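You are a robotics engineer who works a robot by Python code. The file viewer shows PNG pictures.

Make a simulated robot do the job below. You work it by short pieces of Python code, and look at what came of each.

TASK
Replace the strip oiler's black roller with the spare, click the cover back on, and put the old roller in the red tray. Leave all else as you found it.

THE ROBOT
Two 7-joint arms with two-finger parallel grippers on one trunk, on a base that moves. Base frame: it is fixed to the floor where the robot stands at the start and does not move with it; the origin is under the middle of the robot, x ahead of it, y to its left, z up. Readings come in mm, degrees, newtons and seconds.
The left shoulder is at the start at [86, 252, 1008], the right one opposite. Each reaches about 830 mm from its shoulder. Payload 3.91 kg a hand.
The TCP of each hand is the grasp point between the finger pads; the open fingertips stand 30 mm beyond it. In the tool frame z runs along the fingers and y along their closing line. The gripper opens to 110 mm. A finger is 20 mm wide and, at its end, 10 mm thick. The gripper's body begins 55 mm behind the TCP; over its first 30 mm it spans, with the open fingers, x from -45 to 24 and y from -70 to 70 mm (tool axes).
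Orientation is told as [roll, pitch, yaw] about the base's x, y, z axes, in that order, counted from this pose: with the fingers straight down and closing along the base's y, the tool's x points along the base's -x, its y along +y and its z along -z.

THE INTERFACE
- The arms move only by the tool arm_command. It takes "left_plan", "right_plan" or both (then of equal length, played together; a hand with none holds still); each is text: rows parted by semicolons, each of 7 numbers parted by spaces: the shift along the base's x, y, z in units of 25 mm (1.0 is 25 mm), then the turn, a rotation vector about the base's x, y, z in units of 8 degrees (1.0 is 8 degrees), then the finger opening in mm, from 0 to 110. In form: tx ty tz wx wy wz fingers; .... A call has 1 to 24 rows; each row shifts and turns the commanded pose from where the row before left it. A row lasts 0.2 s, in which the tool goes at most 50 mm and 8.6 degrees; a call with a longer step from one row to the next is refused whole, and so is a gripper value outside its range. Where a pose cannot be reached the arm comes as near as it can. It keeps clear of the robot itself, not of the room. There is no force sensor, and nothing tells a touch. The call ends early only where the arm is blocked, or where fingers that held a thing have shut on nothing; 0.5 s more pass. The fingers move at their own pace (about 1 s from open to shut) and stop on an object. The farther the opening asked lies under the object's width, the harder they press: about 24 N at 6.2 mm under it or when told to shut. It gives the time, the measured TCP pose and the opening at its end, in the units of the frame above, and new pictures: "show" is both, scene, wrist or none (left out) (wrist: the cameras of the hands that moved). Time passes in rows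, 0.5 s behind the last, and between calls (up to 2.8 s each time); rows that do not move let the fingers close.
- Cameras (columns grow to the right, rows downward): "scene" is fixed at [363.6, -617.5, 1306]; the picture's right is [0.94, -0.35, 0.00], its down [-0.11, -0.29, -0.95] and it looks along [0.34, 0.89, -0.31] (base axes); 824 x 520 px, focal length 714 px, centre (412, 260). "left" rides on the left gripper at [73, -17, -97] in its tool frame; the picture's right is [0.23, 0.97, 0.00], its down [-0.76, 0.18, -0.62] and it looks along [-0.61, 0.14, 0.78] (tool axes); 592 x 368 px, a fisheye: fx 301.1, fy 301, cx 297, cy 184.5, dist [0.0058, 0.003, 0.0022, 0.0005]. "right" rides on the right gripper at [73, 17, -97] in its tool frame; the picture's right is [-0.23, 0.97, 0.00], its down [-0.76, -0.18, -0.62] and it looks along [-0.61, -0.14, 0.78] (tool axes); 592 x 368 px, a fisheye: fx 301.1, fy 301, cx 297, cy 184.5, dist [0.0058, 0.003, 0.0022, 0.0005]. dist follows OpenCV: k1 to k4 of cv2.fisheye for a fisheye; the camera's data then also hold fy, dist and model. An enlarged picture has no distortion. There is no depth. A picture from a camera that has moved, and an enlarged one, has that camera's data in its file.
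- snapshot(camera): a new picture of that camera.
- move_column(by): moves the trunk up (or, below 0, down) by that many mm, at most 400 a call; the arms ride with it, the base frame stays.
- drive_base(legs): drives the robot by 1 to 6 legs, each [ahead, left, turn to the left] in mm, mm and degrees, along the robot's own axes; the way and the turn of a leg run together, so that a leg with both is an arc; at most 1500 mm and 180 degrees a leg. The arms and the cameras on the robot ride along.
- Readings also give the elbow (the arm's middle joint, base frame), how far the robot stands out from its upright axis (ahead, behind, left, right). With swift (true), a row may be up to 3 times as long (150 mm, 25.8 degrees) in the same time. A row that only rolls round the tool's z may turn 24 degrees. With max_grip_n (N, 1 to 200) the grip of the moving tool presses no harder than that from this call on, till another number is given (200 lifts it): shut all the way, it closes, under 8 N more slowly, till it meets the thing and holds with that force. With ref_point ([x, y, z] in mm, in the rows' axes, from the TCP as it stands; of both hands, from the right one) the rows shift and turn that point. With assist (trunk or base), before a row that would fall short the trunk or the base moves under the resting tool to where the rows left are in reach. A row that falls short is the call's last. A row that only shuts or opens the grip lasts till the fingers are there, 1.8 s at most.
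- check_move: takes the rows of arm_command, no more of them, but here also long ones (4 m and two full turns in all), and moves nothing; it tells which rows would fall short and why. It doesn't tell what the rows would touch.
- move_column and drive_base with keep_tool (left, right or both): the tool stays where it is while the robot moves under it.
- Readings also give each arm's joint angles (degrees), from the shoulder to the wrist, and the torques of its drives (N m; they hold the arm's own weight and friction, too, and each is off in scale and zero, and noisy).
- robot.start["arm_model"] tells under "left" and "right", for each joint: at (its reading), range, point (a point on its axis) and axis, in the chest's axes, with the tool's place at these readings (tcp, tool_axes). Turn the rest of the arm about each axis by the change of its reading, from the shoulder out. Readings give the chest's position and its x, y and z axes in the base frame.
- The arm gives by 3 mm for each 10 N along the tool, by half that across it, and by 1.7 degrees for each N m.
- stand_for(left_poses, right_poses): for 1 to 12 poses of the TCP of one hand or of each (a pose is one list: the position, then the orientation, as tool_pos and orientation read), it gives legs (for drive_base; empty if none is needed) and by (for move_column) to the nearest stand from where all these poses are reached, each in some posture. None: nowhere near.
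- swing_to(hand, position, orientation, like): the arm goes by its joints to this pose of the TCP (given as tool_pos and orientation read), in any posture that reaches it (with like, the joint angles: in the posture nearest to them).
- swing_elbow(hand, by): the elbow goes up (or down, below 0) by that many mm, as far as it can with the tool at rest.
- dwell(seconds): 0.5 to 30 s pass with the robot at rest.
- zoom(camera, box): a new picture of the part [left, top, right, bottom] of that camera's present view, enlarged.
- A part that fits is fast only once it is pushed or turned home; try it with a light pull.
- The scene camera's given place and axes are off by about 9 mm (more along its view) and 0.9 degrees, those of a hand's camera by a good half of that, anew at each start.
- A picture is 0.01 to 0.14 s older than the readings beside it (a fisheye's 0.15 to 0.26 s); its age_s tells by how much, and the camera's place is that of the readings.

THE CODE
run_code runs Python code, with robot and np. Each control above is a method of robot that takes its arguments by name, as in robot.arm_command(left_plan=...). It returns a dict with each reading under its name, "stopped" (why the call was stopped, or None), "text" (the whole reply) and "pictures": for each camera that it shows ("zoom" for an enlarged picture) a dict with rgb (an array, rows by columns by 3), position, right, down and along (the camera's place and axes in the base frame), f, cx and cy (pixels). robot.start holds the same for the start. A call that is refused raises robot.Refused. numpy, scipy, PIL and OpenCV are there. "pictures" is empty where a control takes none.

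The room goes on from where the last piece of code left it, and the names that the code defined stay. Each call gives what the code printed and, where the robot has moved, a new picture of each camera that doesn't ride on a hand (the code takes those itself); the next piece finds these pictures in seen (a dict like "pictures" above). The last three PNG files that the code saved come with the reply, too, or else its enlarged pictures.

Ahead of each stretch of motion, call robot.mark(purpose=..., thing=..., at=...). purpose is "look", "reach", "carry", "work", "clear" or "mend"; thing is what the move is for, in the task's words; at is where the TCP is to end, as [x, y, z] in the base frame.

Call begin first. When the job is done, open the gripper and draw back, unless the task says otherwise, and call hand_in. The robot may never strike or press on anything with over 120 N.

Request:
begin()

```text
The code runs in /workdir/runs/start0.
time_s: 0.0
left_tool_pos: [468.1, 206.1, 1074.5]
left_orientation: [0.0, -0.1, 0.0]
left_grip_width: 110.1
left_joint angles: [148.6, 40.3, -75.5, 98.9, -65.8, 115.2, -113.5]
left_joint torques: [16.62, -1.27, 6.79, -2.21, 0.03, 0.09, -0.08]
left_elbow: [332.3, 443.7, 1123.0]
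right_tool_pos: [343.4, -125.4, 1070.4]
right_orientation: [-0.1, -0.1, 0.1]
right_grip_width: 110.0
right_joint angles: [142.9, 30.0, -59.0, 118.0, -54.7, 115.2, -79.5]
right_joint torques: [14.78, -0.82, 7.84, -3.41, 0.08, 0.08, 0.08]
right_elbow: [372.0, -396.4, 1113.4]
trunk travel left (down, up): [-267.0, 247.0]
robot x, y, heading: [0.3, -1.7, 0.2]
stands out: [516.0, 320.0, 519.0, 470.0]
chest position: [68.4, 0.3, 1019.5]
chest axes: [[0.816, 0.0, -0.578], [0.0, 1.0, 0.0], [0.578, 0.0, 0.816]]
at 0 s; pictures: scene
```

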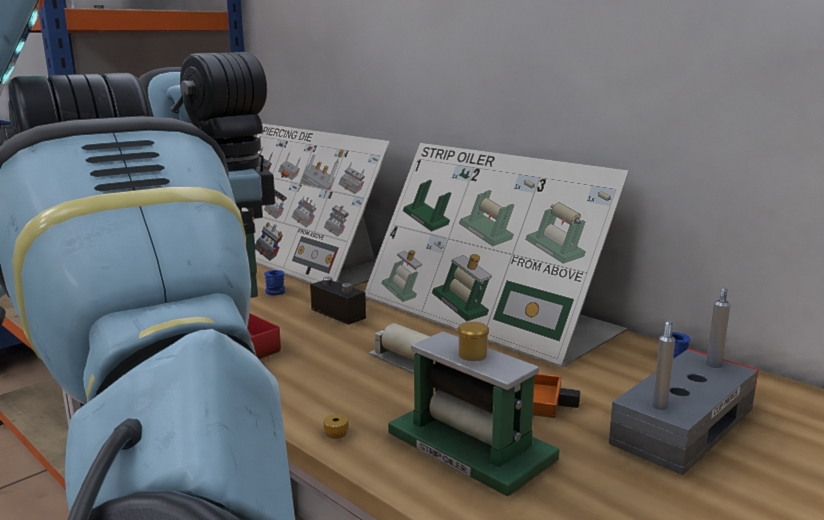

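```python
from PIL import Image
import json
print({k:v for k,v in robot.start.items() if k not in ('pictures','text')})
def save(p,name):
    Image.fromarray(p['rgb']).save(name)
def cam(p): return {k:v for k,v in p.items() if k!='rgb'}
z=robot.zoom(camera='scene',box=[360,130,640,370]); save(z['pictures']['zoom'],'card.png'); print(cam(z['pictures']['zoom']),z['pictures']['zoom']['rgb'].shape)
z=robot.zoom(camera='scene',box=[350,300,600,500]); save(z['pictures']['zoom'],'oiler.png')
l=robot.snapshot(camera='left'); r=robot.snapshot(camera='right')
L0=l['pictures']['left'];R0=r['pictures']['right']
print(cam(L0),cam(R0))
Image.fromarray(np.vstack([L0['rgb'],R0['rgb']])).resize((592*2,368*4),Image.LANCZOS).save('w.png')
```

```text
{'stopped': None, 'time_s': 0.0, 'left_tool_pos': [468.1, 206.1, 1074.5], 'left_orientation': [0.0, -0.1, 0.0], 'left_grip_width': 110.1, 'left_joint angles': [148.6, 40.3, -75.5, 98.9, -65.8, 115.2, -113.5], 'left_joint torques': [16.62, -1.27, 6.79, -2.21, 0.03, 0.09, -0.08], 'left_elbow': [332.3, 443.7, 1123.0], 'right_tool_pos': [343.4, -125.4, 1070.4], 'right_orientation': [-0.1, -0.1, 0.1], 'right_grip_width': 110.0, 'right_joint angles': [142.9, 30.0, -59.0, 118.0, -54.7, 115.2, -79.5], 'right_joint torques': [14.78, -0.82, 7.84, -3.41, 0.08, 0.08, 0.08], 'right_elbow': [372.0, -396.4, 1113.4], 'trunk travel left (down, up)': [-267.0, 247.0], 'robot x, y, heading': [0.3, -1.7, 0.2], 'stands out': [516.0, 320.0, 519.0, 470.0], 'chest position': [68.4, 0.3, 1019.5], 'chest axes': [[0.816, 0.0, -0.578], [0.0, 1.0, 0.0], [0.578, 0.0, 0.816]], 'arm_model': {'left': {'at': [148.61, 40.3, -75.45, 98.94, -65.79, 115.16, -113.53], 'range': [[-66.0, 170.0], [-23.0, 147.0], [-147.0, 147.0], [2.0, 144.0], [-164.0, 164.0], [-115.0, 115.0], [-172.0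, 172.0]], 'point': [[20.0, 182.0, 0.0], [20.0, 252.0, 0.0], [59.7, 316.6, 65.0], [155.6, 445.1, 236.6], [172.6, 379.3, 313.7], [182.8, 206.0, 429.8], [214.6, 206.0, 385.0]], 'axis': [[0.0, -1.0, 0.0], [-0.8536, 0.0, 0.5209], [-0.3973, -0.6468, -0.651], [0.9109, -0.1916, -0.3655], [-0.0486, 0.8297, -0.5561], [0.7474, 0.3996, 0.5309], [-0.5791, 0.0, 0.8153]], 'slides': [False, False, False, False, False, False, False], 'tcp': [292.8, 206.0, 274.9], 'tool_axes': [[-0.8153, -0.0004, -0.5791], [-0.0003, 1.0, -0.0002], [0.5791, 0.0, -0.8153]]}, 'right': {'at': [142.94, 29.96, -59.01, 117.99, -54.74, 115.16, -79.5], 'range': [[-66.0, 170.0], [-23.0, 147.0], [-147.0, 147.0], [2.0, 144.0], [-164.0, 164.0], [-115.0, 115.0], [-172.0, 172.0]], 'point': [[20.0, -182.0, 0.0], [20.0, -252.0, 0.0], [72.1, -301.9, 69.0], [189.2, -395.9, 249.6], [163.5, -311.2, 301.8], [84.1, -125.2, 354.3], [115.9, -125.3, 309.4]], 'axis': [[0.0, -1.0, 0.0], [0.798, 0.0, -0.6027], [0.5221, -0.4994, 0.6914], [-0.8391, -0.4461, 0.3114], [-0.3801, 0.8902, 0.2512], [-0.8022, -0.1821, -0.5686], [0.5783, -0.0005, -0.8158]], 'slides': [False, False, False, False, False, False, False], 'tcp': [194.0, -125.3, 199.3], 'tool_axes': [[-0.8158, 0.0002, -0.5783], [0.0005, 1.0, -0.0003], [0.5783, -0.0005, -0.8158]]}}}
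{'position': array([ 363.6, -617.5, 1306. ]), 'right': array([ 0.9358, -0.3526,  0.    ]), 'down': array([-0.1081, -0.2868, -0.9519]), 'along': array([ 0.3356,  0.8907, -0.3065]), 'f': 1547.7, 'cx': 221.3, 'cy': 281.7, 'age_s': 0.023} (520, 824, 3)
{'position': array([ 394.8,  188.2, 1171. ]), 'right': array([-2.274e-01,  9.738e-01, -9.000e-04]), 'down': array([0.7611, 0.1783, 0.6237]), 'along': array([ 0.6075,  0.1411, -0.7816]), 'f': 301.1, 'cx': 297.0, 'cy': 184.5, 'fy': 301.0, 'dist': array([0.0058, 0.003 , 0.0022, 0.0005]), 'model': 'fisheye', 'age_s': 0.21} {'position': array([ 270.2, -109.2, 1166. ]), 'right': array([ 2.282e-01,  9.736e-01, -1.000e-04]), 'down': array([ 0.7615, -0.1785,  0.6231]), 'along': array([ 0.6067, -0.1423, -0.7821]), 'f': 301.1, 'cx': 297.0, 'cy': 184.5, 'fy': 301.0, 'dist': array([0.0058, 0.003 , 0.0022, 0.0005]), 'model': 'fisheye', 'age_s': 0.215}
at 0 s; pictures: card.png, oiler.png, w.png
```

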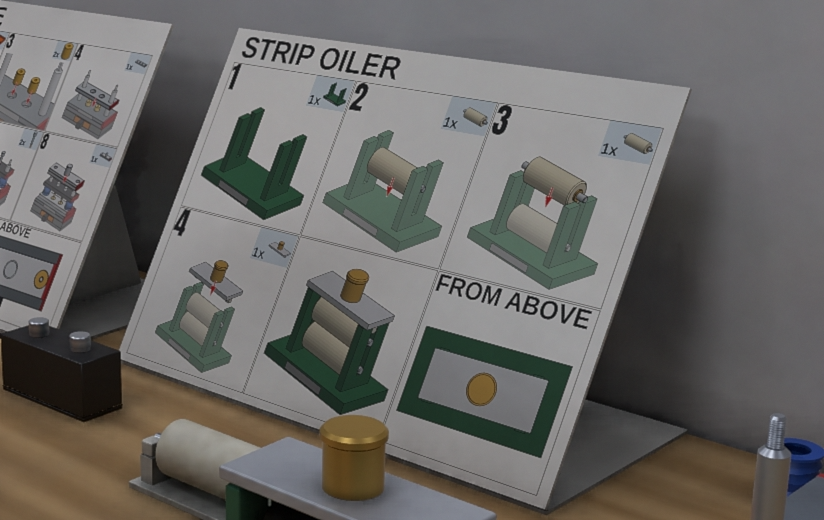

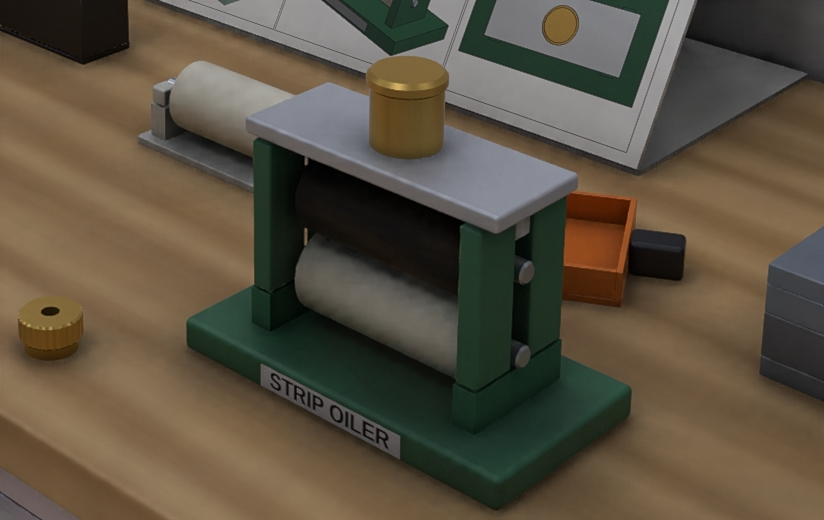

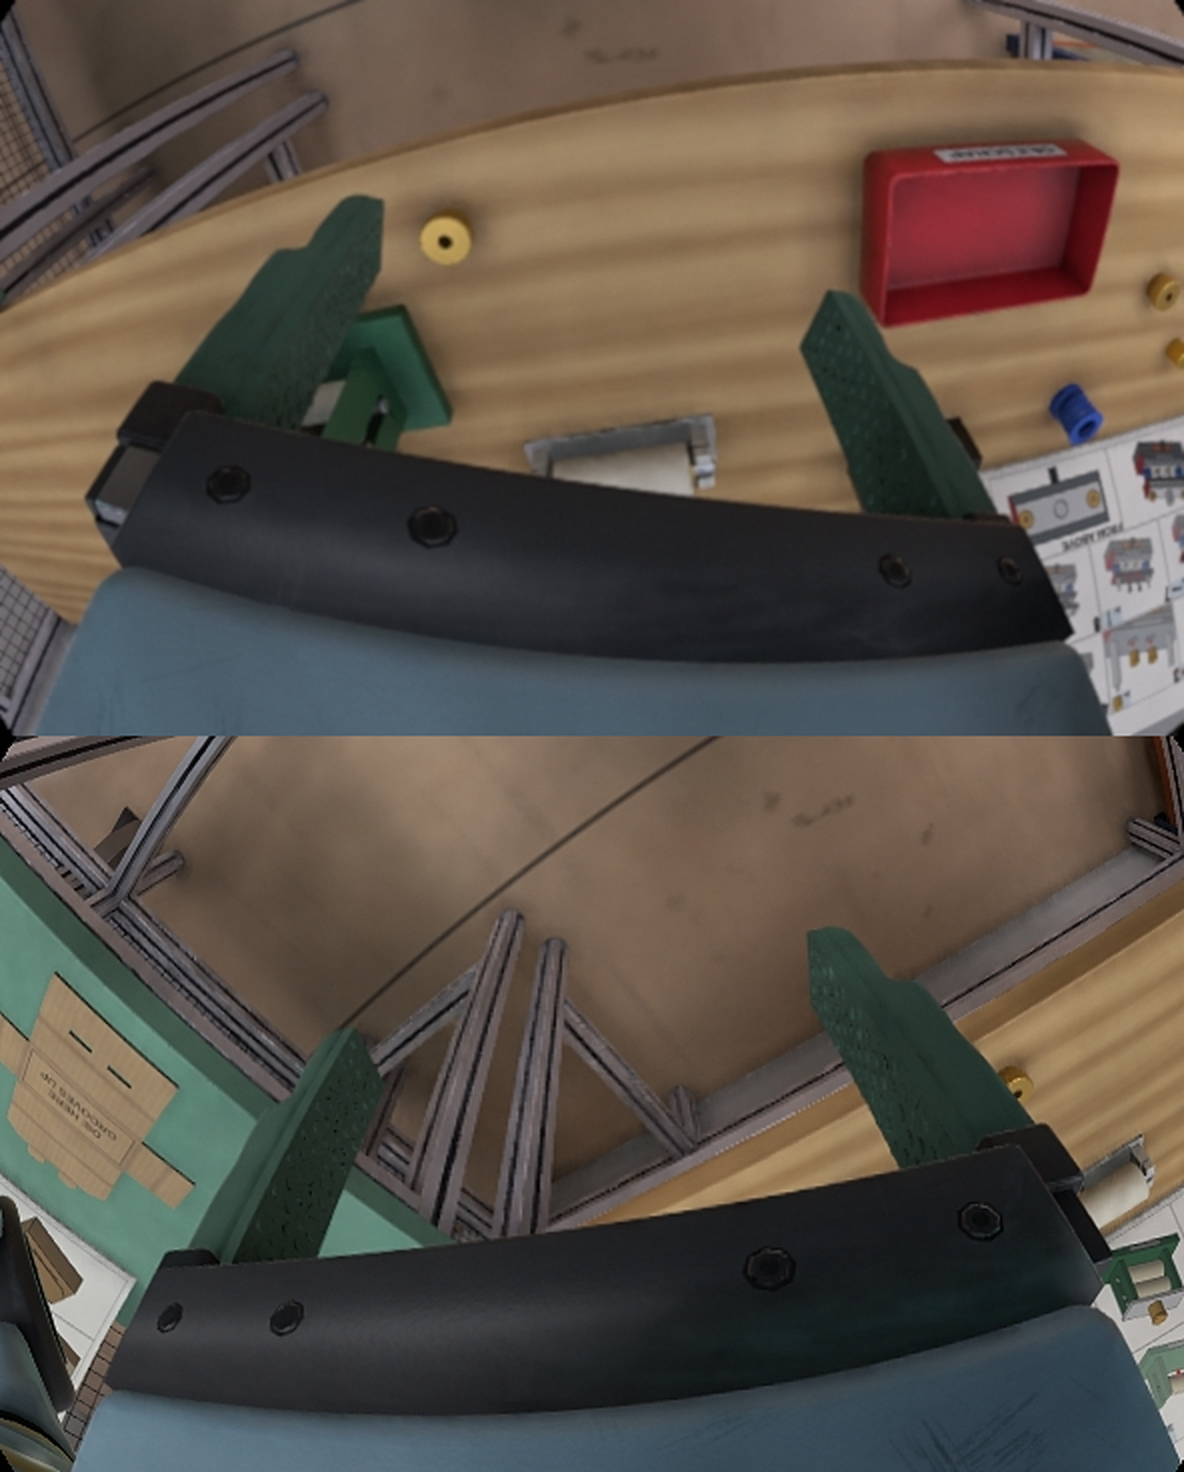

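```python
import cv2
from scipy.spatial.transform import Rotation as Rot
def ray(p,u,v):
    if p.get('model')=='fisheye':
        K=np.array([[p['f'],0,p['cx']],[0,p['fy'],p['cy']],[0,0,1]])
        x=(u-p['cx'])/p['f'];y=(v-p['cy'])/p['fy']; td=np.hypot(x,y); k=p['dist']; t=td
        for i in range(20):
            t=td/(1+k[0]*t**2+k[1]*t**4+k[2]*t**6+k[3]*t**8)
        d=np.array([np.sin(t)*x/max(td,1e-9),np.sin(t)*y/max(td,1e-9),np.cos(t)])
    else:
        d=np.array([(u-p['cx'])/p['f'],(v-p['cy'])/p.get('fy',p['f']),1.])
    w=d[0]*np.array(p['right'])+d[1]*np.array(p['down'])+d[2]*np.array(p['along'])
    return np.array(p['position'],float),w/np.linalg.norm(w)
def proj(p,X):
    d=np.array(X,float)-p['position']; c=np.array([d@p['right'],d@p['down'],d@p['along']])
    if p.get('model')=='fisheye':
        r=np.hypot(c[0],c[1]); t=np.arctan2(r,c[2]);k=p['dist']; td=t*(1+k[0]*t**2+k[1]*t**4+k[2]*t**6+k[3]*t**8)
        return np.array([p['cx']+p['f']*td*c[0]/r,p['cy']+p['fy']*td*c[1]/r])
    return np.array([p['cx']+p['f']*c[0]/c[2],p['cy']+p.get('fy',p['f'])*c[1]/c[2]])
def tri(*rs):
    A=np.zeros((3,3));b=np.zeros(3)
    for o,d in rs:
        M=np.eye(3)-np.outer(d,d);A+=M;b+=M@o
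    X=np.linalg.solve(A,b)
    return X,[round(float(np.linalg.norm(np.cross(X-o,d))),2) for o,d in rs]
def onz(r,z):
    o,d=r; return o+d*(z-o[2])/d[2]
np.set_printoptions(precision=2,suppress=True)
S0=robot.start['pictures']['scene']
def Z(camera,box,name=None):
    p=robot.zoom(camera=camera,box=box)['pictures']['zoom']
    if name: save(p,name)
    return p
a=Z('scene',[365,215,525,335],'c1.png')
b=Z('scene',[480,345,560,470],'c2.png')
c=Z('scene',[360,310,460,380],'c3.png')
```

```text
at 0 s; pictures: c1.png, c2.png, c3.png
```

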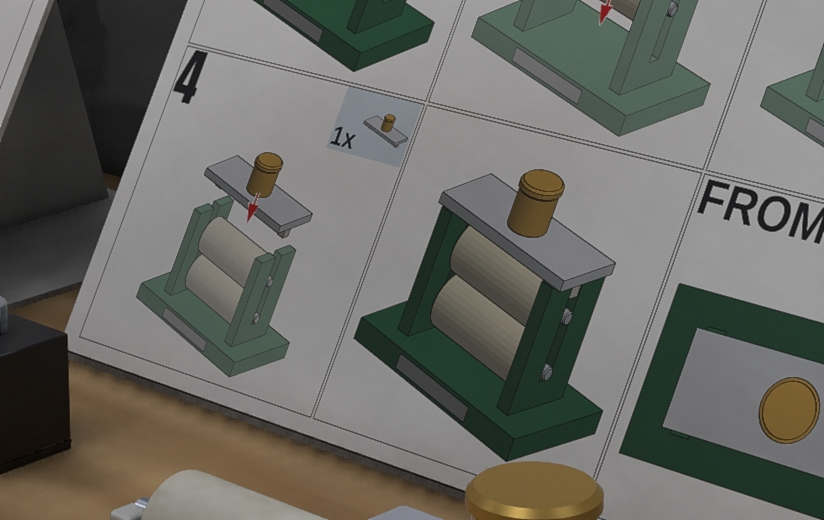

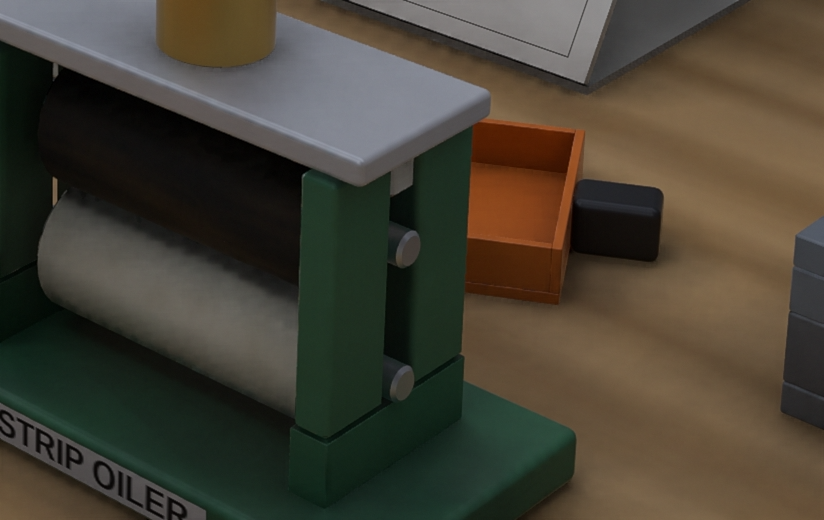

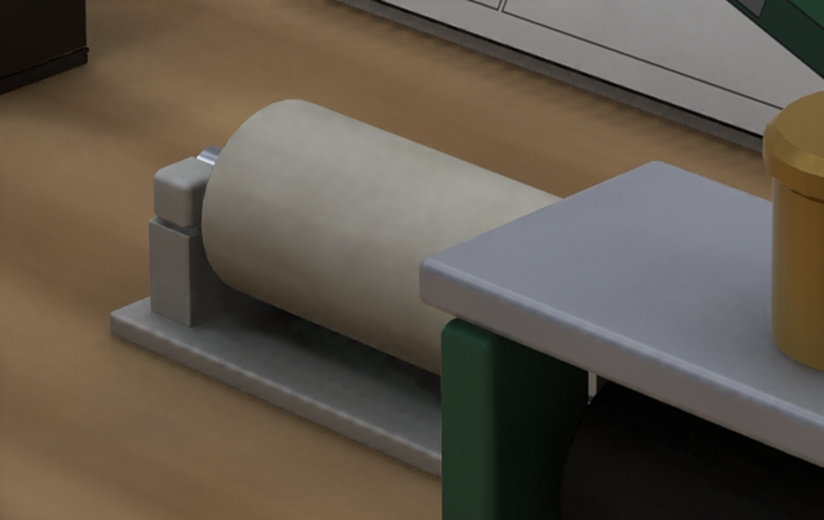

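```python
la=Z('left',[140,80,280,240],'c1.png')
lb=Z('left',[250,170,380,260],'c2.png')
sa=Z('scene',[300,300,580,500],'c3.png')
for p in (la,lb,sa): print(cam(p),p['rgb'].shape)
```

```text
{'position': array([ 394.8,  188.2, 1171. ]), 'right': array([-0.23,  0.97, -0.  ]), 'down': array([0.76, 0.18, 0.62]), 'along': array([ 0.61,  0.14, -0.78]), 'f': 979.3, 'cx': 617.4, 'cy': 391.0, 'age_s': 0.21} (592, 592, 3)
{'position': array([ 394.8,  188.2, 1171. ]), 'right': array([-0.23,  0.97, -0.  ]), 'down': array([0.76, 0.18, 0.62]), 'along': array([ 0.61,  0.14, -0.78]), 'f': 1315.8, 'cx': 211.4, 'cy': 155.6, 'age_s': 0.21} (592, 592, 3)
{'position': array([ 363.6, -617.5, 1306. ]), 'right': array([ 0.94, -0.35,  0.  ]), 'down': array([-0.11, -0.29, -0.95]), 'along': array([ 0.34,  0.89, -0.31]), 'f': 1857.3, 'cx': 339.2, 'cy': -104.0, 'age_s': 0.023} (520, 824, 3)
at 0 s; pictures: c1.png, c2.png, c3.png
```

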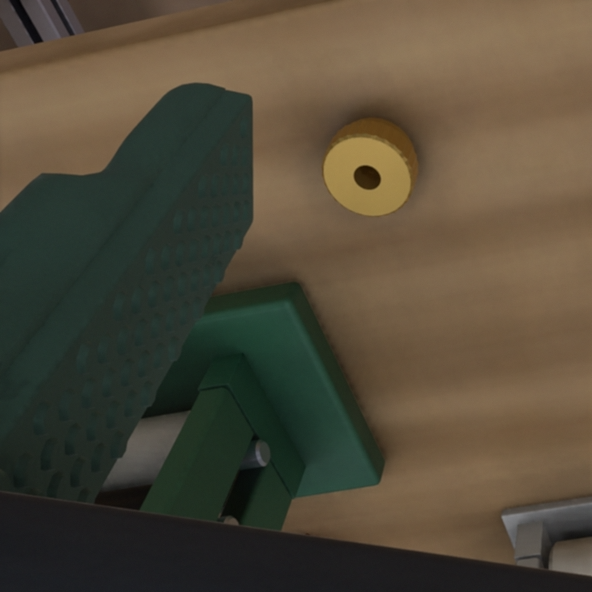

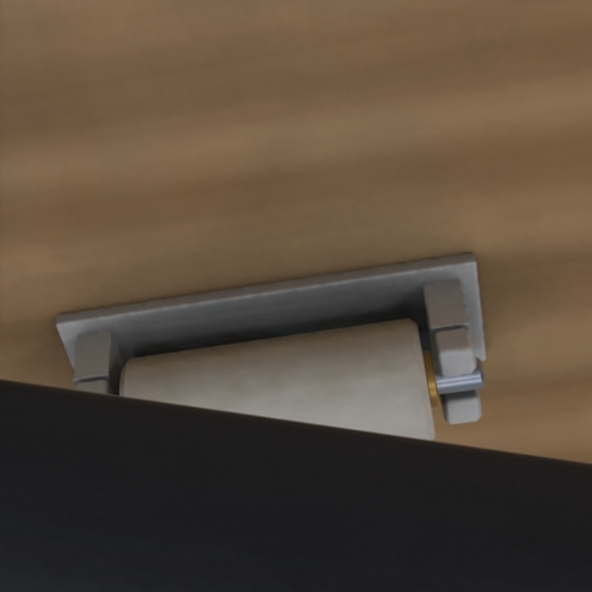

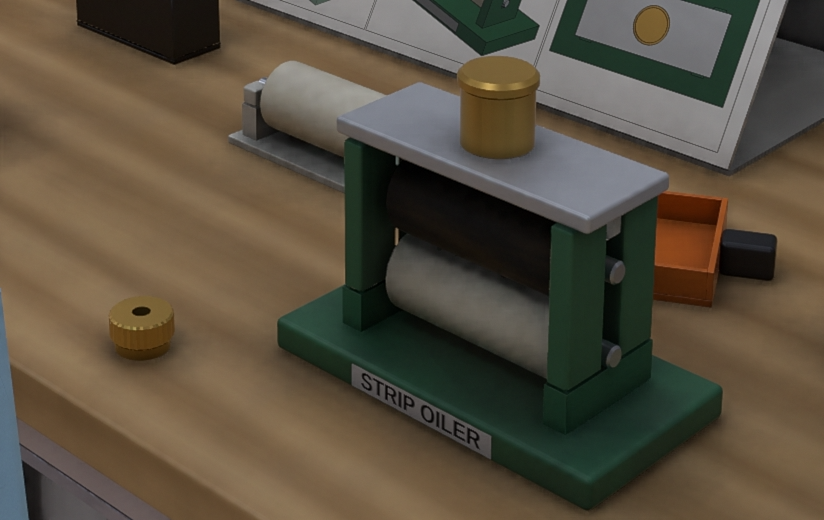

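```python
print('nut',tri(ray(la,367,177),ray(sa,141.5,311)))
print('base corner near-left top',tri(ray(la,288,297),ray(sa,279,321)))
print('base corner near-left bottom',tri(ray(la,299,282),ray(sa,279,346)))
print('stand corner top',tri(ray(lb,474,261),ray(sa,229,136)))
print('stand corner top',tri(ray(lb,474,261),ray(c,111,315)))
print('stand corner bot',tri(ray(lb,474,253),ray(c,111,333)))
a=Z('scene',[520,185,620,265],'c1.png')
a2=Z('scene',[455,165,545,250],'c2.png')
a3=Z('scene',[375,235,455,305],'c3.png')
```

```text
nut (array([556.2 , 137.95, 856.47]), [8.57, 8.57])
base corner near-left top (array([614.78, 111.93, 854.  ]), [8.33, 8.33])
base corner near-left bottom (array([615.57, 112.71, 840.51]), [9.07, 9.07])
stand corner top (array([662.05, 341.12, 842.26]), [9.69, 9.69])
stand corner top (array([661.89, 341.07, 842.27]), [9.82, 9.82])
stand corner bot (array([662.16, 341.94, 837.76]), [9.87, 9.87])
at 0 s; pictures: c1.png, c2.png, c3.png
```

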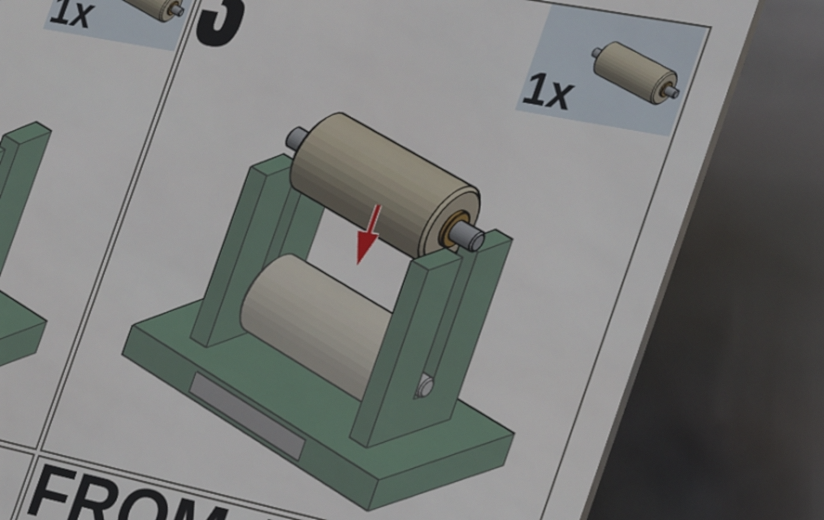

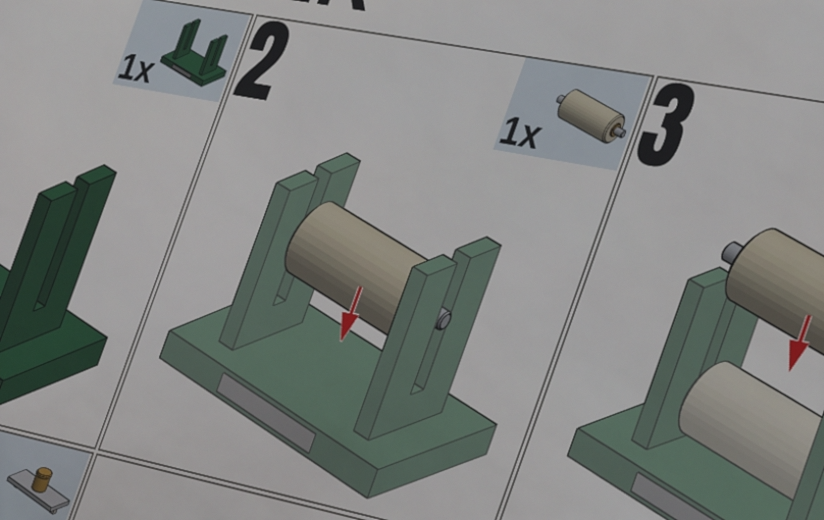

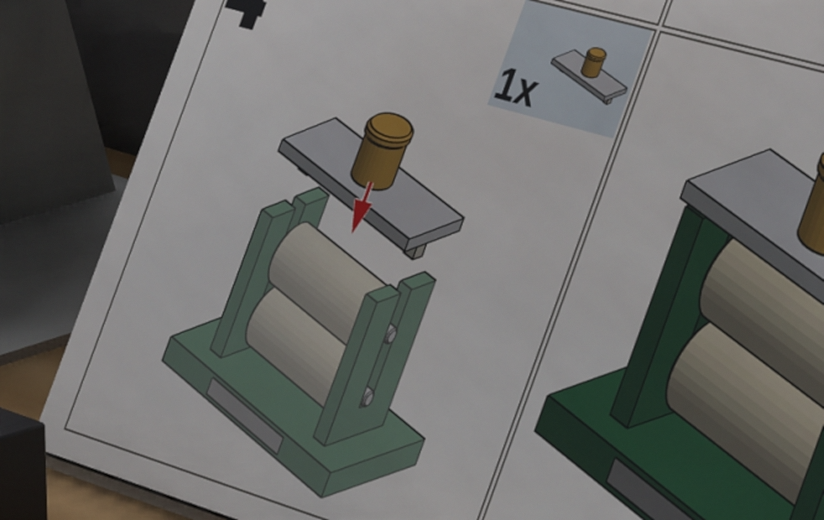

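```python
zt=840
pts={'baseNL bot':(279,346),'baseNR bot':(590,508),'baseFR bot':(721,416)}
for k,v in pts.items(): print(k,onz(ray(sa,*v),zt))
pts={'baseNL top':(279,321),'baseNR top':(590,481),'baseFR top':(722,387),'postNR foot':(566,433),'postNR foot inner':(542,419),'postFR foot':(652,376),'postNL foot':(343,322),'postNL foot inner':(362,331)}
for k,v in pts.items(): print(k,onz(ray(sa,*v),zt+14))
def onxy(r,xy):
    o,d=r; t=((np.array(xy)-o[:2])@d[:2])/(d[:2]@d[:2]); return o+t*d
P=onz(ray(sa,566,433),zt+14)
print('post top',onxy(ray(sa,571,232),P[:2]))
for z in (955,960,965):
  print(z)
  for k,v in {'cNL':(337,119),'cFL':(419,82),'cFR':(669,175),'cNR':(588,220),'knobbase':(497,143)}.items(): print(k,onz(ray(sa,*v),z))
print('tray')
for u,v in [(880/2,180/2),(1118/2,160/2),(1088/2,294/2),(885/2,327/2)]: print(onz(ray(L0,u,v),zt+40))
for u,v in [(865/2,155/2),(1085/2,140/2)]: print(onz(ray(L0,u,v),zt))
print('edge')
for u,v in [(150/2,235/2),(600/2,110/2),(1000/2,70/2)]: print(onz(ray(L0,u,v),zt))
print('stand')
for u,v in [(57,314),(474,253)]: print(onz(ray(lb,u,v),zt))
print('oiler')
for u,v in [(299,282),(385,460)]: print(onz(ray(la,u,v),zt))
print('other things (scene)')
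for k,v in {'blackblock':(347,323),'cardNL':(366,297),'cardNR':(561,365),'orange':(555,417),'blackknob':(578,407),'die':(682,474),'blue':(275,293),'tray':(279,352)}.items(): print(k,onz(ray(S0,*v),zt))
```

```text
baseNL bot [605.72 104.87 840.  ]
baseNR bot [683.96 -55.   840.  ]
baseFR bot [768.36 -17.39 840.  ]
baseNL top [605.44 103.62 854.  ]
baseNR top [682.6  -56.34 854.  ]
baseFR top [768.43 -16.44 854.  ]
postNR foot [688.87 -23.31 854.  ]
postNR foot inner [684.06 -10.6  854.  ]
postFR foot [744.23   1.95 854.  ]
postNL foot [632.92  92.32 854.  ]
postNL foot inner [638.3   81.87 854.  ]
post top [687.57 -22.6  947.7 ]
955
cNL [631.79  97.1  955.  ]
cFL [682.41 122.21 955.  ]
cFR [742.74  -4.5  955.  ]
cNR [691.98 -28.16 955.  ]
knobbase [688.37  49.18 955.  ]
960
cNL [627.97  86.92 960.  ]
cFL [677.87 111.67 960.  ]
cFR [737.34 -13.24 960.  ]
cNR [687.3  -36.56 960.  ]
knobbase [683.75  39.68 960.  ]
965
cNL [624.15  76.74 965.  ]
cFL [673.33 101.14 965.  ]
cFR [731.94 -21.97 965.  ]
cNR [682.62 -44.95 965.  ]
knobbase [679.12  30.18 965.  ]
tray
[458.31 361.59 880.  ]
[380.96 524.57 880.  ]
[474.03 568.02 880.  ]
[545.87 412.26 880.  ]
[455.39 368.64 840.  ]
[380.54 529.07 840.  ]
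edge
[604.75 -91.34 840.  ]
[474.27 209.82 840.  ]
[369.93 434.91 840.  ]
stand
[734.89 210.83 840.  ]
[673.08 345.08 840.  ]
oiler
[626.97 112.19 840.  ]
[715.77 153.44 840.  ]
other things (scene)
blackblock [651.12 453.63 840.  ]
cardNL [716.87 559.33 840.  ]
cardNR [901.09 191.47 840.  ]
orange [814.65  66.58 840.  ]
blackknob [855.97  77.92 840.  ]
die [880.99 -88.64 840.  ]
blue [564.54 639.09 840.  ]
tray [523.71 380.97 840.  ]
at 0 s; pictures: none, as the robot has not moved
```

```python
for yl in (-65,115):
  for yr in (25,60,115):
    LP=[[700,50,935,0,0,yl],[700,50,1030,0,0,yl],[720,285,890,0,0,yl],[720,285,1020,0,0,yl],[465,467,880,0,0,yl],[465,467,980,0,0,yl],[600,250,875,0,0,yl]]
    RP=[[700,50,985,0,0,yr],[700,50,1060,0,0,yr],[680,-190,1060,0,0,yr]]
    r=robot.stand_for(left_poses=LP,right_poses=RP)
    print(yl,yr,r['text'])
AM=robot.start['arm_model']
def fk(hand,q):
    m=AM[hand]; R=np.eye(3); p=np.zeros(3); pts=[]
    for i in range(7):
        a=np.array(m['axis'][i]);a/=np.linalg.norm(a); c=np.array(m['point'][i])
        pts.append(R@c+p)
        Ri=Rot.from_rotvec(a*np.radians(q[i]-m['at'][i])).as_matrix()
        p=p+R@(c-Ri@c); R=R@Ri
    return R@np.array(m['tcp'])+p, R@np.array(m['tool_axes']).T, pts
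R00=np.diag([-1.,1,-1])
def Rtool(o): return Rot.from_euler('xyz',o,degrees=True).as_matrix()@R00
CA=np.array(robot.start['chest axes']).T; CP=np.array(robot.start['chest position'])
p,R,pts=fk('left',AM['left']['at']); print(CA@p+CP,CA@R,[CA@x+CP for x in pts])
```

```text
-65 25 legs: [[225.0, 0.0, 0.0]]
by: 100.0
-65 60 legs: [[225.0, 0.0, 0.0]]
by: 100.0
-65 115 legs: [[225.0, 0.0, 0.0]]
by: 100.0
115 25 legs: [[225.0, 0.0, 0.0]]
by: 100.0
115 60 legs: [[225.0, 0.0, 0.0]]
by: 100.0
115 115 legs: [[225.0, 0.0, 0.0]]
by: 100.0
[ 466.22  206.3  1074.58] [[-1. -0.  0.]
 [-0.  1.  0.]
 [-0.  0. -1.]] [array([  84.72,  182.3 , 1007.94]), array([  84.72,  252.3 , 1007.94]), array([ 154.69,  316.9 , 1038.03]), array([ 332.12,  445.4 , 1122.63]), array([ 390.56,  379.6 , 1175.72]), array([ 465.99,  206.3 , 1264.56]), array([ 466.04,  206.3 , 1209.62])]
at 0 s; pictures: scene
```

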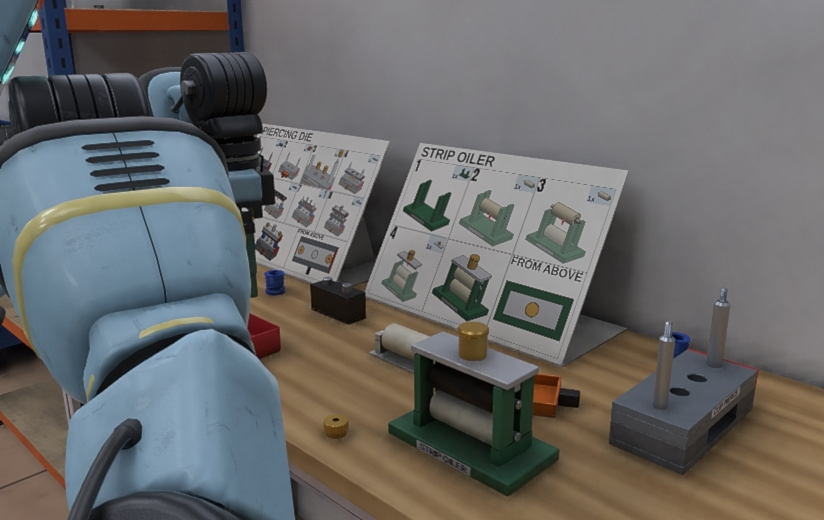

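```python
for u,v in [(512,912),(555,940),(680,1090),(1135,826),(180,858)]: print(onz(ray(R0,u/2,(v-736)/2),40))
print(tri(ray(R0,256,(915-736)/2),ray(L0,293/2,58/2)),tri(ray(R0,555/2,(943-736)/2),ray(L0,323/2,100/2)))
print('green edge',[onz(ray(R0,u/2,(v-736)/2),840) for u,v in [(10,860),(250,1100),(440,1240)]])
print('our edge R',[onz(ray(R0,u/2,(v-736)/2),840) for u,v in [(620,1220),(1180,930)]])
print('nut RL',tri(ray(R0,1018/2,(1091-736)/2),ray(la,367,177)))
from scipy.optimize import least_squares
def ik(hand,P,Rt,cp,ca,q0,w=0.02):
    rg=np.array(AM[hand]['range']); mid=rg.mean(1); half=(rg[:,1]-rg[:,0])/2
    Pc=ca.T@(np.array(P)-cp); Rc=ca.T@Rt
    def f(q):
        p,R,_=fk(hand,q)
        return np.r_[p-Pc,200*Rot.from_matrix(R@Rc.T).as_rotvec(),1.0*((q-mid)/half)**3]
    s=least_squares(f,np.clip(q0,rg[:,0]+1,rg[:,1]-1),bounds=(rg[:,0],rg[:,1]))
    return s.x,np.linalg.norm(s.fun[:6]),ca@fk(hand,s.x)[2][3]+cp
def chest(x,y,h,dz):
    Rz=Rot.from_euler('z',h,degrees=True).as_matrix()
    return Rz@CP+np.array([x,y,dz]),Rz@CA
for st in [(225,0,0,150),(190,-10,25,150),(190,-10,25,240)]:
    cp,ca=chest(*st); print(st)
    for hand,P,yw in [('left',[700,50,935],-65),('left',[700,50,1030],-65),('left',[720,285,890],-65),('left',[465,467,880],-65),('left',[465,467,1000],-65),('right',[700,50,985],25),('right',[700,50,1060],25),('right',[680,-190,1060],25)]:
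        q,e,el=ik(hand,P,Rtool([0,0,yw]),cp,ca,AM[hand]['at']); print(hand,P,q.round(0),round(e,1),el.round(0))
```

```text
[ 634.13 -360.27   40.  ]
[ 713.82 -293.61   40.  ]
[1145.89 -106.12   40.  ]
[ 618.23 1112.46   40.  ]
[  278.   -1026.73    40.  ]
(array([ 663.49, -376.8 ,  -16.73]), [4.64, 4.64]) (array([ 754.38, -309.37,  -34.61]), [4.28, 4.28])
green edge [array([ 201.77, -532.89,  840.  ]), array([ 457.79, -425.59,  840.  ]), array([ 640.62, -335.86,  840.  ])]
our edge R [array([ 646.68, -175.36,  840.  ]), array([456.7, 321.4, 840. ])]
nut RL (array([555.44, 141.04, 874.07]), [0.86, 0.86])
(225, 0, 0, 150)
left [700, 50, 935] [ 127.   22.  -98.  104.  -90.   83. -163.] 0.0 [ 630.  348. 1163.]
left [700, 50, 1030] [ 134.   22.  -90.  103.  -81.   91. -163.] 0.0 [ 625.  349. 1209.]
left [720, 285, 890] [ 156.   40. -147.  117.  -92.   49. -172.] 35.0 [ 549.  455. 1272.]
left [465, 467, 880] [   8.  145.  -45.  139. -143.    4. -156.] 0.0 [ 447.  463. 1378.]
left [465, 467, 1000] [ 170.   97. -123.  144.  -80.  115. -172.] 115.9 [ 309.  586. 1135.]
right [700, 50, 985] [ 132.    5.  -95.   90.  -83.   86. -120.] 0.0 [ 642. -253. 1194.]
right [700, 50, 1060] [ 139.    5.  -91.   88.  -76.   91. -122.] 0.0 [ 634. -251. 1238.]
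right [680, -190, 1060] [ 138.   46.  -88.  117.  -77.   96. -133.] 0.0 [ 556. -470. 1213.]
(190, -10, 25, 150)
left [700, 50, 935] [ 130.  -12. -102.   77.  -90.   76. -172.] 44.8 [ 491.  299. 1178.]
left [700, 50, 1030] [ 132.  -11.  -87.   77.  -90.   90. -172.] 49.0 [ 488.  305. 1197.]
left [720, 285, 890] [ 147.    4. -137.   93.  -90.   41. -172.] 81.8 [ 447.  391. 1261.]
left [465, 467, 880] [ 153.   47. -147.  130. -116.   57. -172.] 74.6 [ 267.  558. 1248.]
left [465, 467, 1000] [ 170.   47. -144.  137. -102.   64. -172.] 101.0 [ 232.  544. 1309.]
right [700, 50, 985] [ 131.   40.  -94.  111.  -86.   88. -109.] 0.0 [ 702. -259. 1182.]
right [700, 50, 1060] [ 139.   39.  -91.  109.  -78.   94. -110.] 0.0 [ 697. -257. 1222.]
right [680, -190, 1060] [ 122.   83.  -67.  131.  -77.  105. -130.] 0.0 [ 576. -468. 1165.]
(190, -10, 25, 240)
left [700, 50, 935] [ 127.  -16. -115.   73.  -90.   64. -172.] 43.7 [ 493.  280. 1243.]
left [700, 50, 1030] [ 130.  -12. -101.   77.  -90.   77. -172.] 44.9 [ 490.  300. 1269.]
left [720, 285, 890] [ 139.   -3. -147.   86.  -91.   31. -172.] 73.1 [ 471.  364. 1303.]
left [465, 467, 880] [ 139.   45. -147.  121. -126.   49. -172.] 59.3 [ 287.  562. 1280.]
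left [465, 467, 1000] [ 158.   47. -147.  132. -112.   58. -172.] 80.1 [ 259.  554. 1357.]
right [700, 50, 985] [ 121.   39.  -97.  109.  -97.   82. -109.] 0.0 [ 702. -255. 1222.]
right [700, 50, 1060] [ 129.   40.  -94.  111.  -88.   87. -109.] 0.0 [ 702. -258. 1264.]
right [680, -190, 1060] [ 105.   85.  -68.  134.  -90.   92. -131.] 0.0 [ 565. -476. 1238.]
at 0 s; pictures: none, as the robot has not moved
```

```python
LOG=[]
def st(r):
    global LAST
    LAST=r
    for k in ('stopped','time_s','left_tool_pos','left_orientation','left_grip_width','left_joint angles','left_joint torques','left_elbow','right_tool_pos','right_orientation','right_grip_width','right_joint angles','right_joint torques','right_elbow','robot x, y, heading','chest position','chest axes'):
        if k in r: print(k,r[k])
    LOG.append({k:v for k,v in r.items() if k!='pictures'})
robot.mark(purpose='reach',thing="strip oiler's cover",at=[343,-125,1270])
r=robot.move_column(by=200); st(r); print(r['text'])
L1=robot.snapshot(camera='left')['pictures']['left']; R1=robot.snapshot(camera='right')['pictures']['right']
Image.fromarray(np.vstack([L1['rgb'],R1['rgb']])).resize((592*2,368*4),Image.LANCZOS).save('w.png')
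```

```text
stopped None
time_s 3.1
left_tool_pos [468.6, 207.0, 1273.1]
left_orientation [0.1, 0.0, 0.0]
left_grip_width 110.1
left_joint angles [129.7, 36.2, -77.4, 88.8, -71.3, 115.1, -121.3]
left_joint torques [18.46, -1.42, 7.07, -2.33, 0.11, 0.22, -0.05]
left_elbow [299.0, 424.8, 1327.0]
right_tool_pos [343.5, -125.0, 1269.9]
right_orientation [-0.1, 0.0, 0.1]
right_grip_width 110.0
right_joint angles [125.3, 30.5, -64.1, 111.0, -60.7, 115.2, -89.3]
right_joint torques [16.45, -0.73, 8.96, -2.63, 0.1, 0.05, 0.14]
right_elbow [323.7, -397.6, 1314.3]
robot x, y, heading [0.4, -1.7, 0.2]
chest position [20.5, 0.5, 1218.7]
chest axes [[0.9523, 0.0, -0.3053], [0.0, 1.0, -0.0001], [0.3053, 0.0001, 0.9523]]
time_s: 3.1
left_tool_pos: [468.6, 207.0, 1273.1]
left_orientation: [0.1, 0.0, 0.0]
left_grip_width: 110.1
left_joint angles: [129.7, 36.2, -77.4, 88.8, -71.3, 115.1, -121.3]
left_joint torques: [18.46, -1.42, 7.07, -2.33, 0.11, 0.22, -0.05]
left_elbow: [299.0, 424.8, 1327.0]
right_tool_pos: [343.5, -125.0, 1269.9]
right_orientation: [-0.1, 0.0, 0.1]
right_grip_width: 110.0
right_joint angles: [125.3, 30.5, -64.1, 111.0, -60.7, 115.2, -89.3]
right_joint torques: [16.45, -0.73, 8.96, -2.63, 0.1, 0.05, 0.14]
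right_elbow: [323.7, -397.6, 1314.3]
trunk travel left (down, up): [-467.0, 47.0]
robot x, y, heading: [0.4, -1.7, 0.2]
stands out: [519.0, 280.0, 500.0, 470.0]
chest position: [20.5, 0.5, 1218.7]
chest axes: [[0.9523, 0.0, -0.3053], [0.0, 1.0, -0.0001], [0.3053, 0.0001, 0.9523]]
at 3 s; pictures: scene, w.png
```

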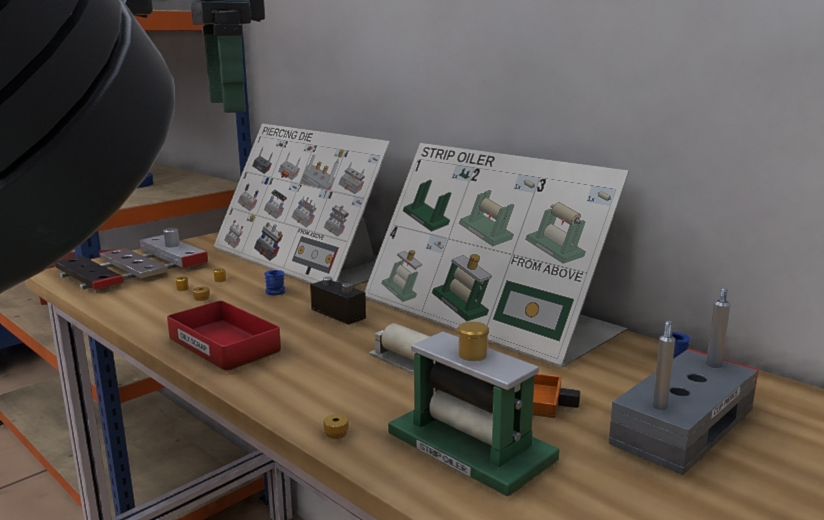

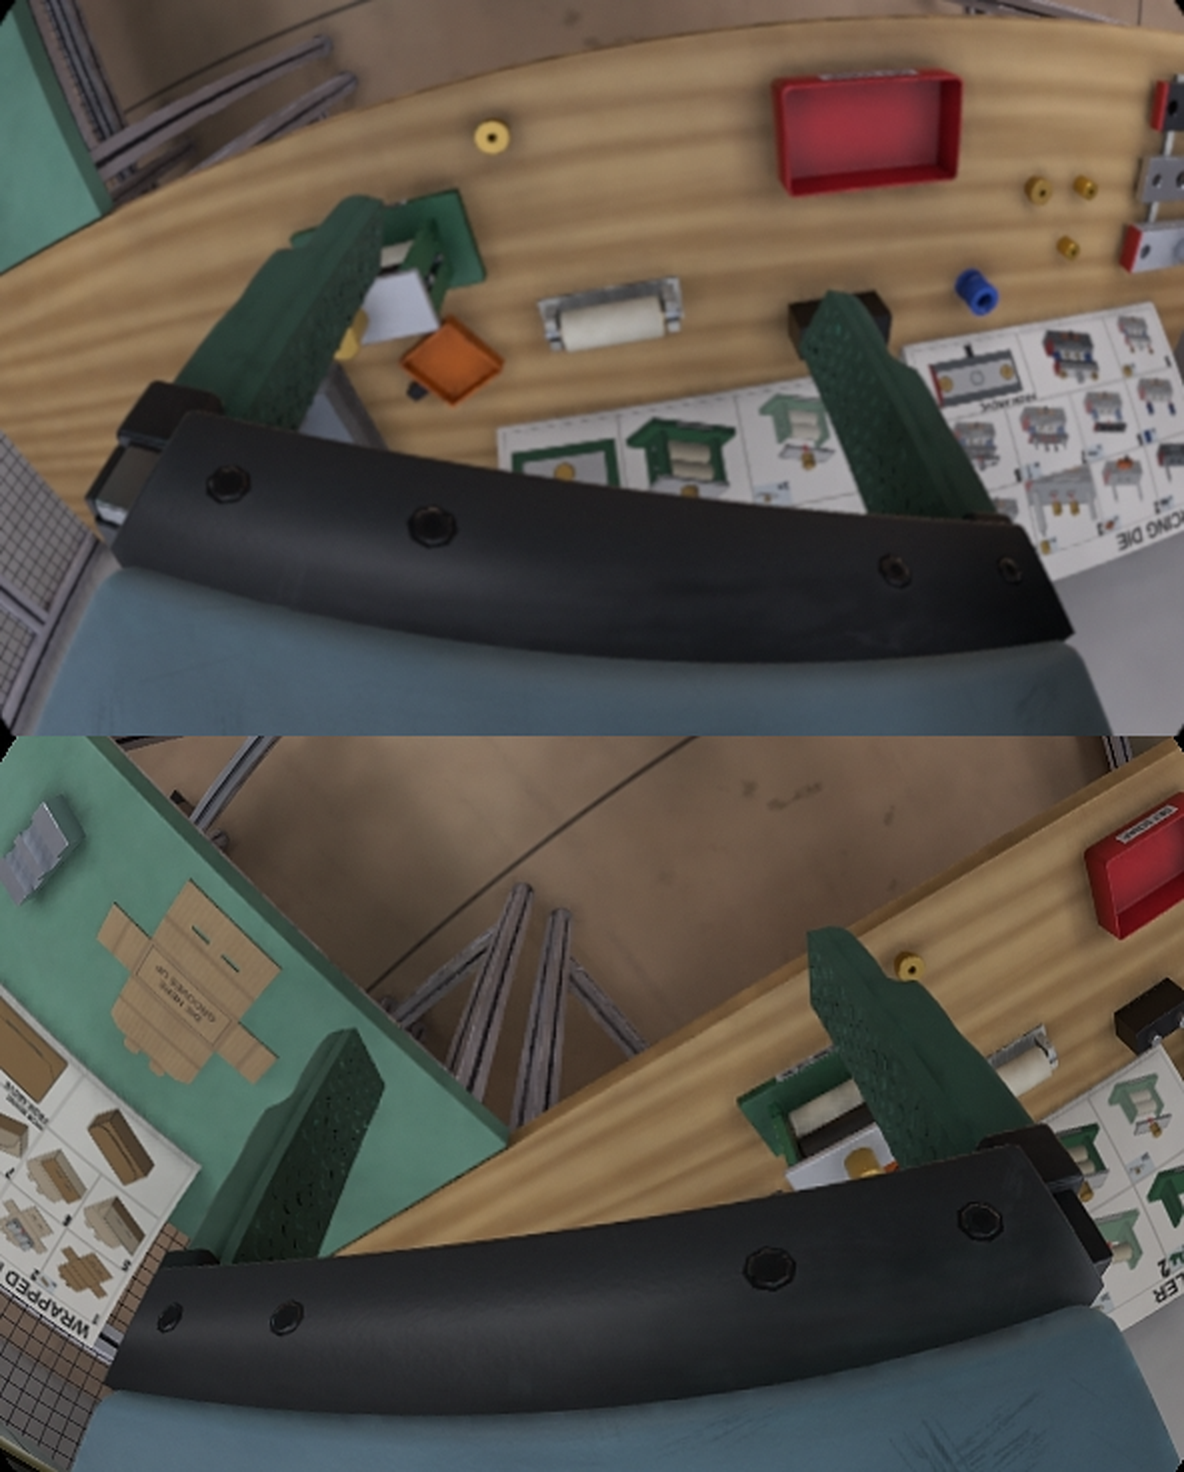

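```python
import pickle
def tiles(camera,nx=3,ny=2,ymax=None):
    W,H=(824,520) if camera=='scene' else (592,368)
    out=[]
    if camera=='scene':
        for j in range(4):
            for i in range(4):
                out.append(Z(camera,[i*206,j*130,(i+1)*206,(j+1)*130]))
    else:
        for j in range(2):
            for i in range(4):
                out.append(Z(camera,[16+i*140,j*130,16+(i+1)*140,j*130+140]))
    return out
def zat(camera,p,X,half,name=None):
    u,v=proj(p,X); W,H=(824,520) if camera=='scene' else (592,368)
    hy=half*(520/824 if camera=='scene' else 1)
    u=np.clip(u,half,W-half); v=np.clip(v,hy,H-hy)
    return Z(camera,[int(round(u-half)),int(round(v-hy)),int(round(u+half)),int(round(v+hy))],name)
TS1=tiles('scene'); TL1=tiles('left'); TR1=tiles('right'); S1=seen['scene']
V={}
V['L1nut']=Z('left',[200,40,290,130]); V['L1stand']=Z('left',[260,110,350,200]); V['L1oil']=Z('left',[160,85,260,185])
V['R1nut']=Z('right',[420,80,500,160]); V['R1oil']=Z('right',[360,145,460,245]); V['L1tray']=Z('left',[380,15,490,125])
def mont(ps,name,cols=2):
    ims=[p['rgb'] if isinstance(p,dict) else p for p in ps]
    while len(ims)%cols: ims.append(np.zeros_like(ims[0]))
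    Image.fromarray(np.vstack([np.hstack(ims[i:i+cols]) for i in range(0,len(ims),cols)])).save(name)
mont([V['L1stand'],V['L1oil'],V['R1oil'],V['L1tray']],'m.png')
CA=np.array(LAST['chest axes']).T; CP=np.array(LAST['chest position'])
nv=np.array([np.cos(np.radians(25)),np.sin(np.radians(25)),0]); tv=np.array([-nv[1],nv[0],0]); zv=np.array([0,0,1.])
for s in [(240,0,0,0),(230,0,12,0),(220,0,25,0)]:
    cp,ca=chest(*s); print(s)
    for hand,P,yw in [('left',[700,50,940],115),('left',[700,50,1040],115),('left',[720,285,895],115),('left',[720,285,1020],115),('left',[465,467,885],115),('left',[465,467,1000],115),('right',[700,50,990],25),('right',[700,50,1060],25),('right',[700,-190,1060],25)]:
        q,e,el=ik(hand,P,Rtool([0,0,yw]),cp,ca,[110,20,-80,90,-80,90,0 if hand=='left' else -100]); print(hand,P,q.round(0),round(e,1),el.round(0))
```

```text
(240, 0, 0, 0)
left [700, 50, 940] [ 106.   19. -102.   96.  -93.   78.   12.] 0.0 [ 603.  336. 1195.]
left [700, 50, 1040] [ 118.   20. -100.   98.  -81.   82.   11.] 0.0 [ 598.  339. 1267.]
left [720, 285, 895] [  95.   51.  -94.   99. -101.   77.  -15.] 0.0 [ 505.  493. 1158.]
left [720, 285, 1020] [113.  53. -97. 104. -88.  86. -15.] 0.0 [ 501.  502. 1229.]
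left [465, 467, 885] [  32.  108.  -58.  132. -107.   47.  -27.] 0.0 [ 276.  577. 1293.]
left [465, 467, 1000] [ 60. 118. -61. 138. -87.  64. -40.] 0.0 [ 201.  559. 1321.]
right [700, 50, 990] [ 111.    4. -100.   83.  -86.   81. -126.] 0.0 [ 613. -243. 1226.]
right [700, 50, 1060] [ 119.    4.  -98.   83.  -78.   85. -127.] 0.0 [ 608. -244. 1273.]
right [700, -190, 1060] [ 119.   42.  -98.  108.  -82.   87. -141.] 0.0 [ 541. -454. 1260.]
(230, 0, 12, 0)
left [700, 50, 940] [ 105.    3. -100.   79.  -91.   79.   -0.] 0.0 [ 545.  310. 1188.]
left [700, 50, 1040] [117.   3. -99.  81. -79.  83.  -1.] 0.0 [ 542.  313. 1262.]
left [720, 285, 895] [ 98.  31. -98.  83. -97.  77. -24.] 0.0 [ 476.  459. 1160.]
left [720, 285, 1020] [ 114.   33. -100.   87.  -84.   84.  -23.] 0.0 [ 473.  467. 1240.]
left [465, 467, 885] [  60.   84.  -67.  124. -108.   73.  -35.] 0.0 [ 198.  587. 1174.]
left [465, 467, 1000] [ 70.  89. -56. 130. -93.  87. -36.] 0.0 [ 181.  587. 1206.]
right [700, 50, 990] [ 112.   19. -101.   95.  -87.   80. -118.] 0.0 [ 654. -251. 1230.]
right [700, 50, 1060] [ 120.   20.  -99.   95.  -79.   84. -119.] 0.0 [ 649. -253. 1276.]
right [700, -190, 1060] [ 118.   60.  -95.  118.  -84.   91. -136.] 0.0 [ 563. -466. 1243.]
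(220, 0, 25, 0)
left [700, 50, 940] [101. -17. -97.  57. -93.  82. -15.] 0.0 [ 480.  263. 1172.]
left [700, 50, 1040] [114. -16. -96.  60. -80.  86. -15.] 0.0 [ 481.  267. 1245.]
left [720, 285, 895] [ 98.   8. -98.  59. -94.  78. -37.] 0.0 [ 441.  397. 1153.]
left [720, 285, 1020] [ 113.   10. -100.   65.  -82.   84.  -35.] 0.0 [ 439.  410. 1237.]
left [465, 467, 885] [  88.   62.  -90.  112. -105.   77.  -39.] 0.0 [ 185.  572. 1151.]
left [465, 467, 1000] [107.  65. -93. 117. -92.  87. -38.] 0.0 [ 178.  578. 1209.]
right [700, 50, 990] [ 111.   38. -100.  107.  -90.   82. -111.] 0.0 [ 693. -255. 1224.]
right [700, 50, 1060] [ 120.   38.  -99.  107.  -81.   86. -112.] 0.0 [ 688. -258. 1268.]
right [700, -190, 1060] [ 107.   81.  -82.  127.  -86.   96. -134.] 0.0 [ 574. -470. 1216.]
at 3 s; pictures: m.png
```

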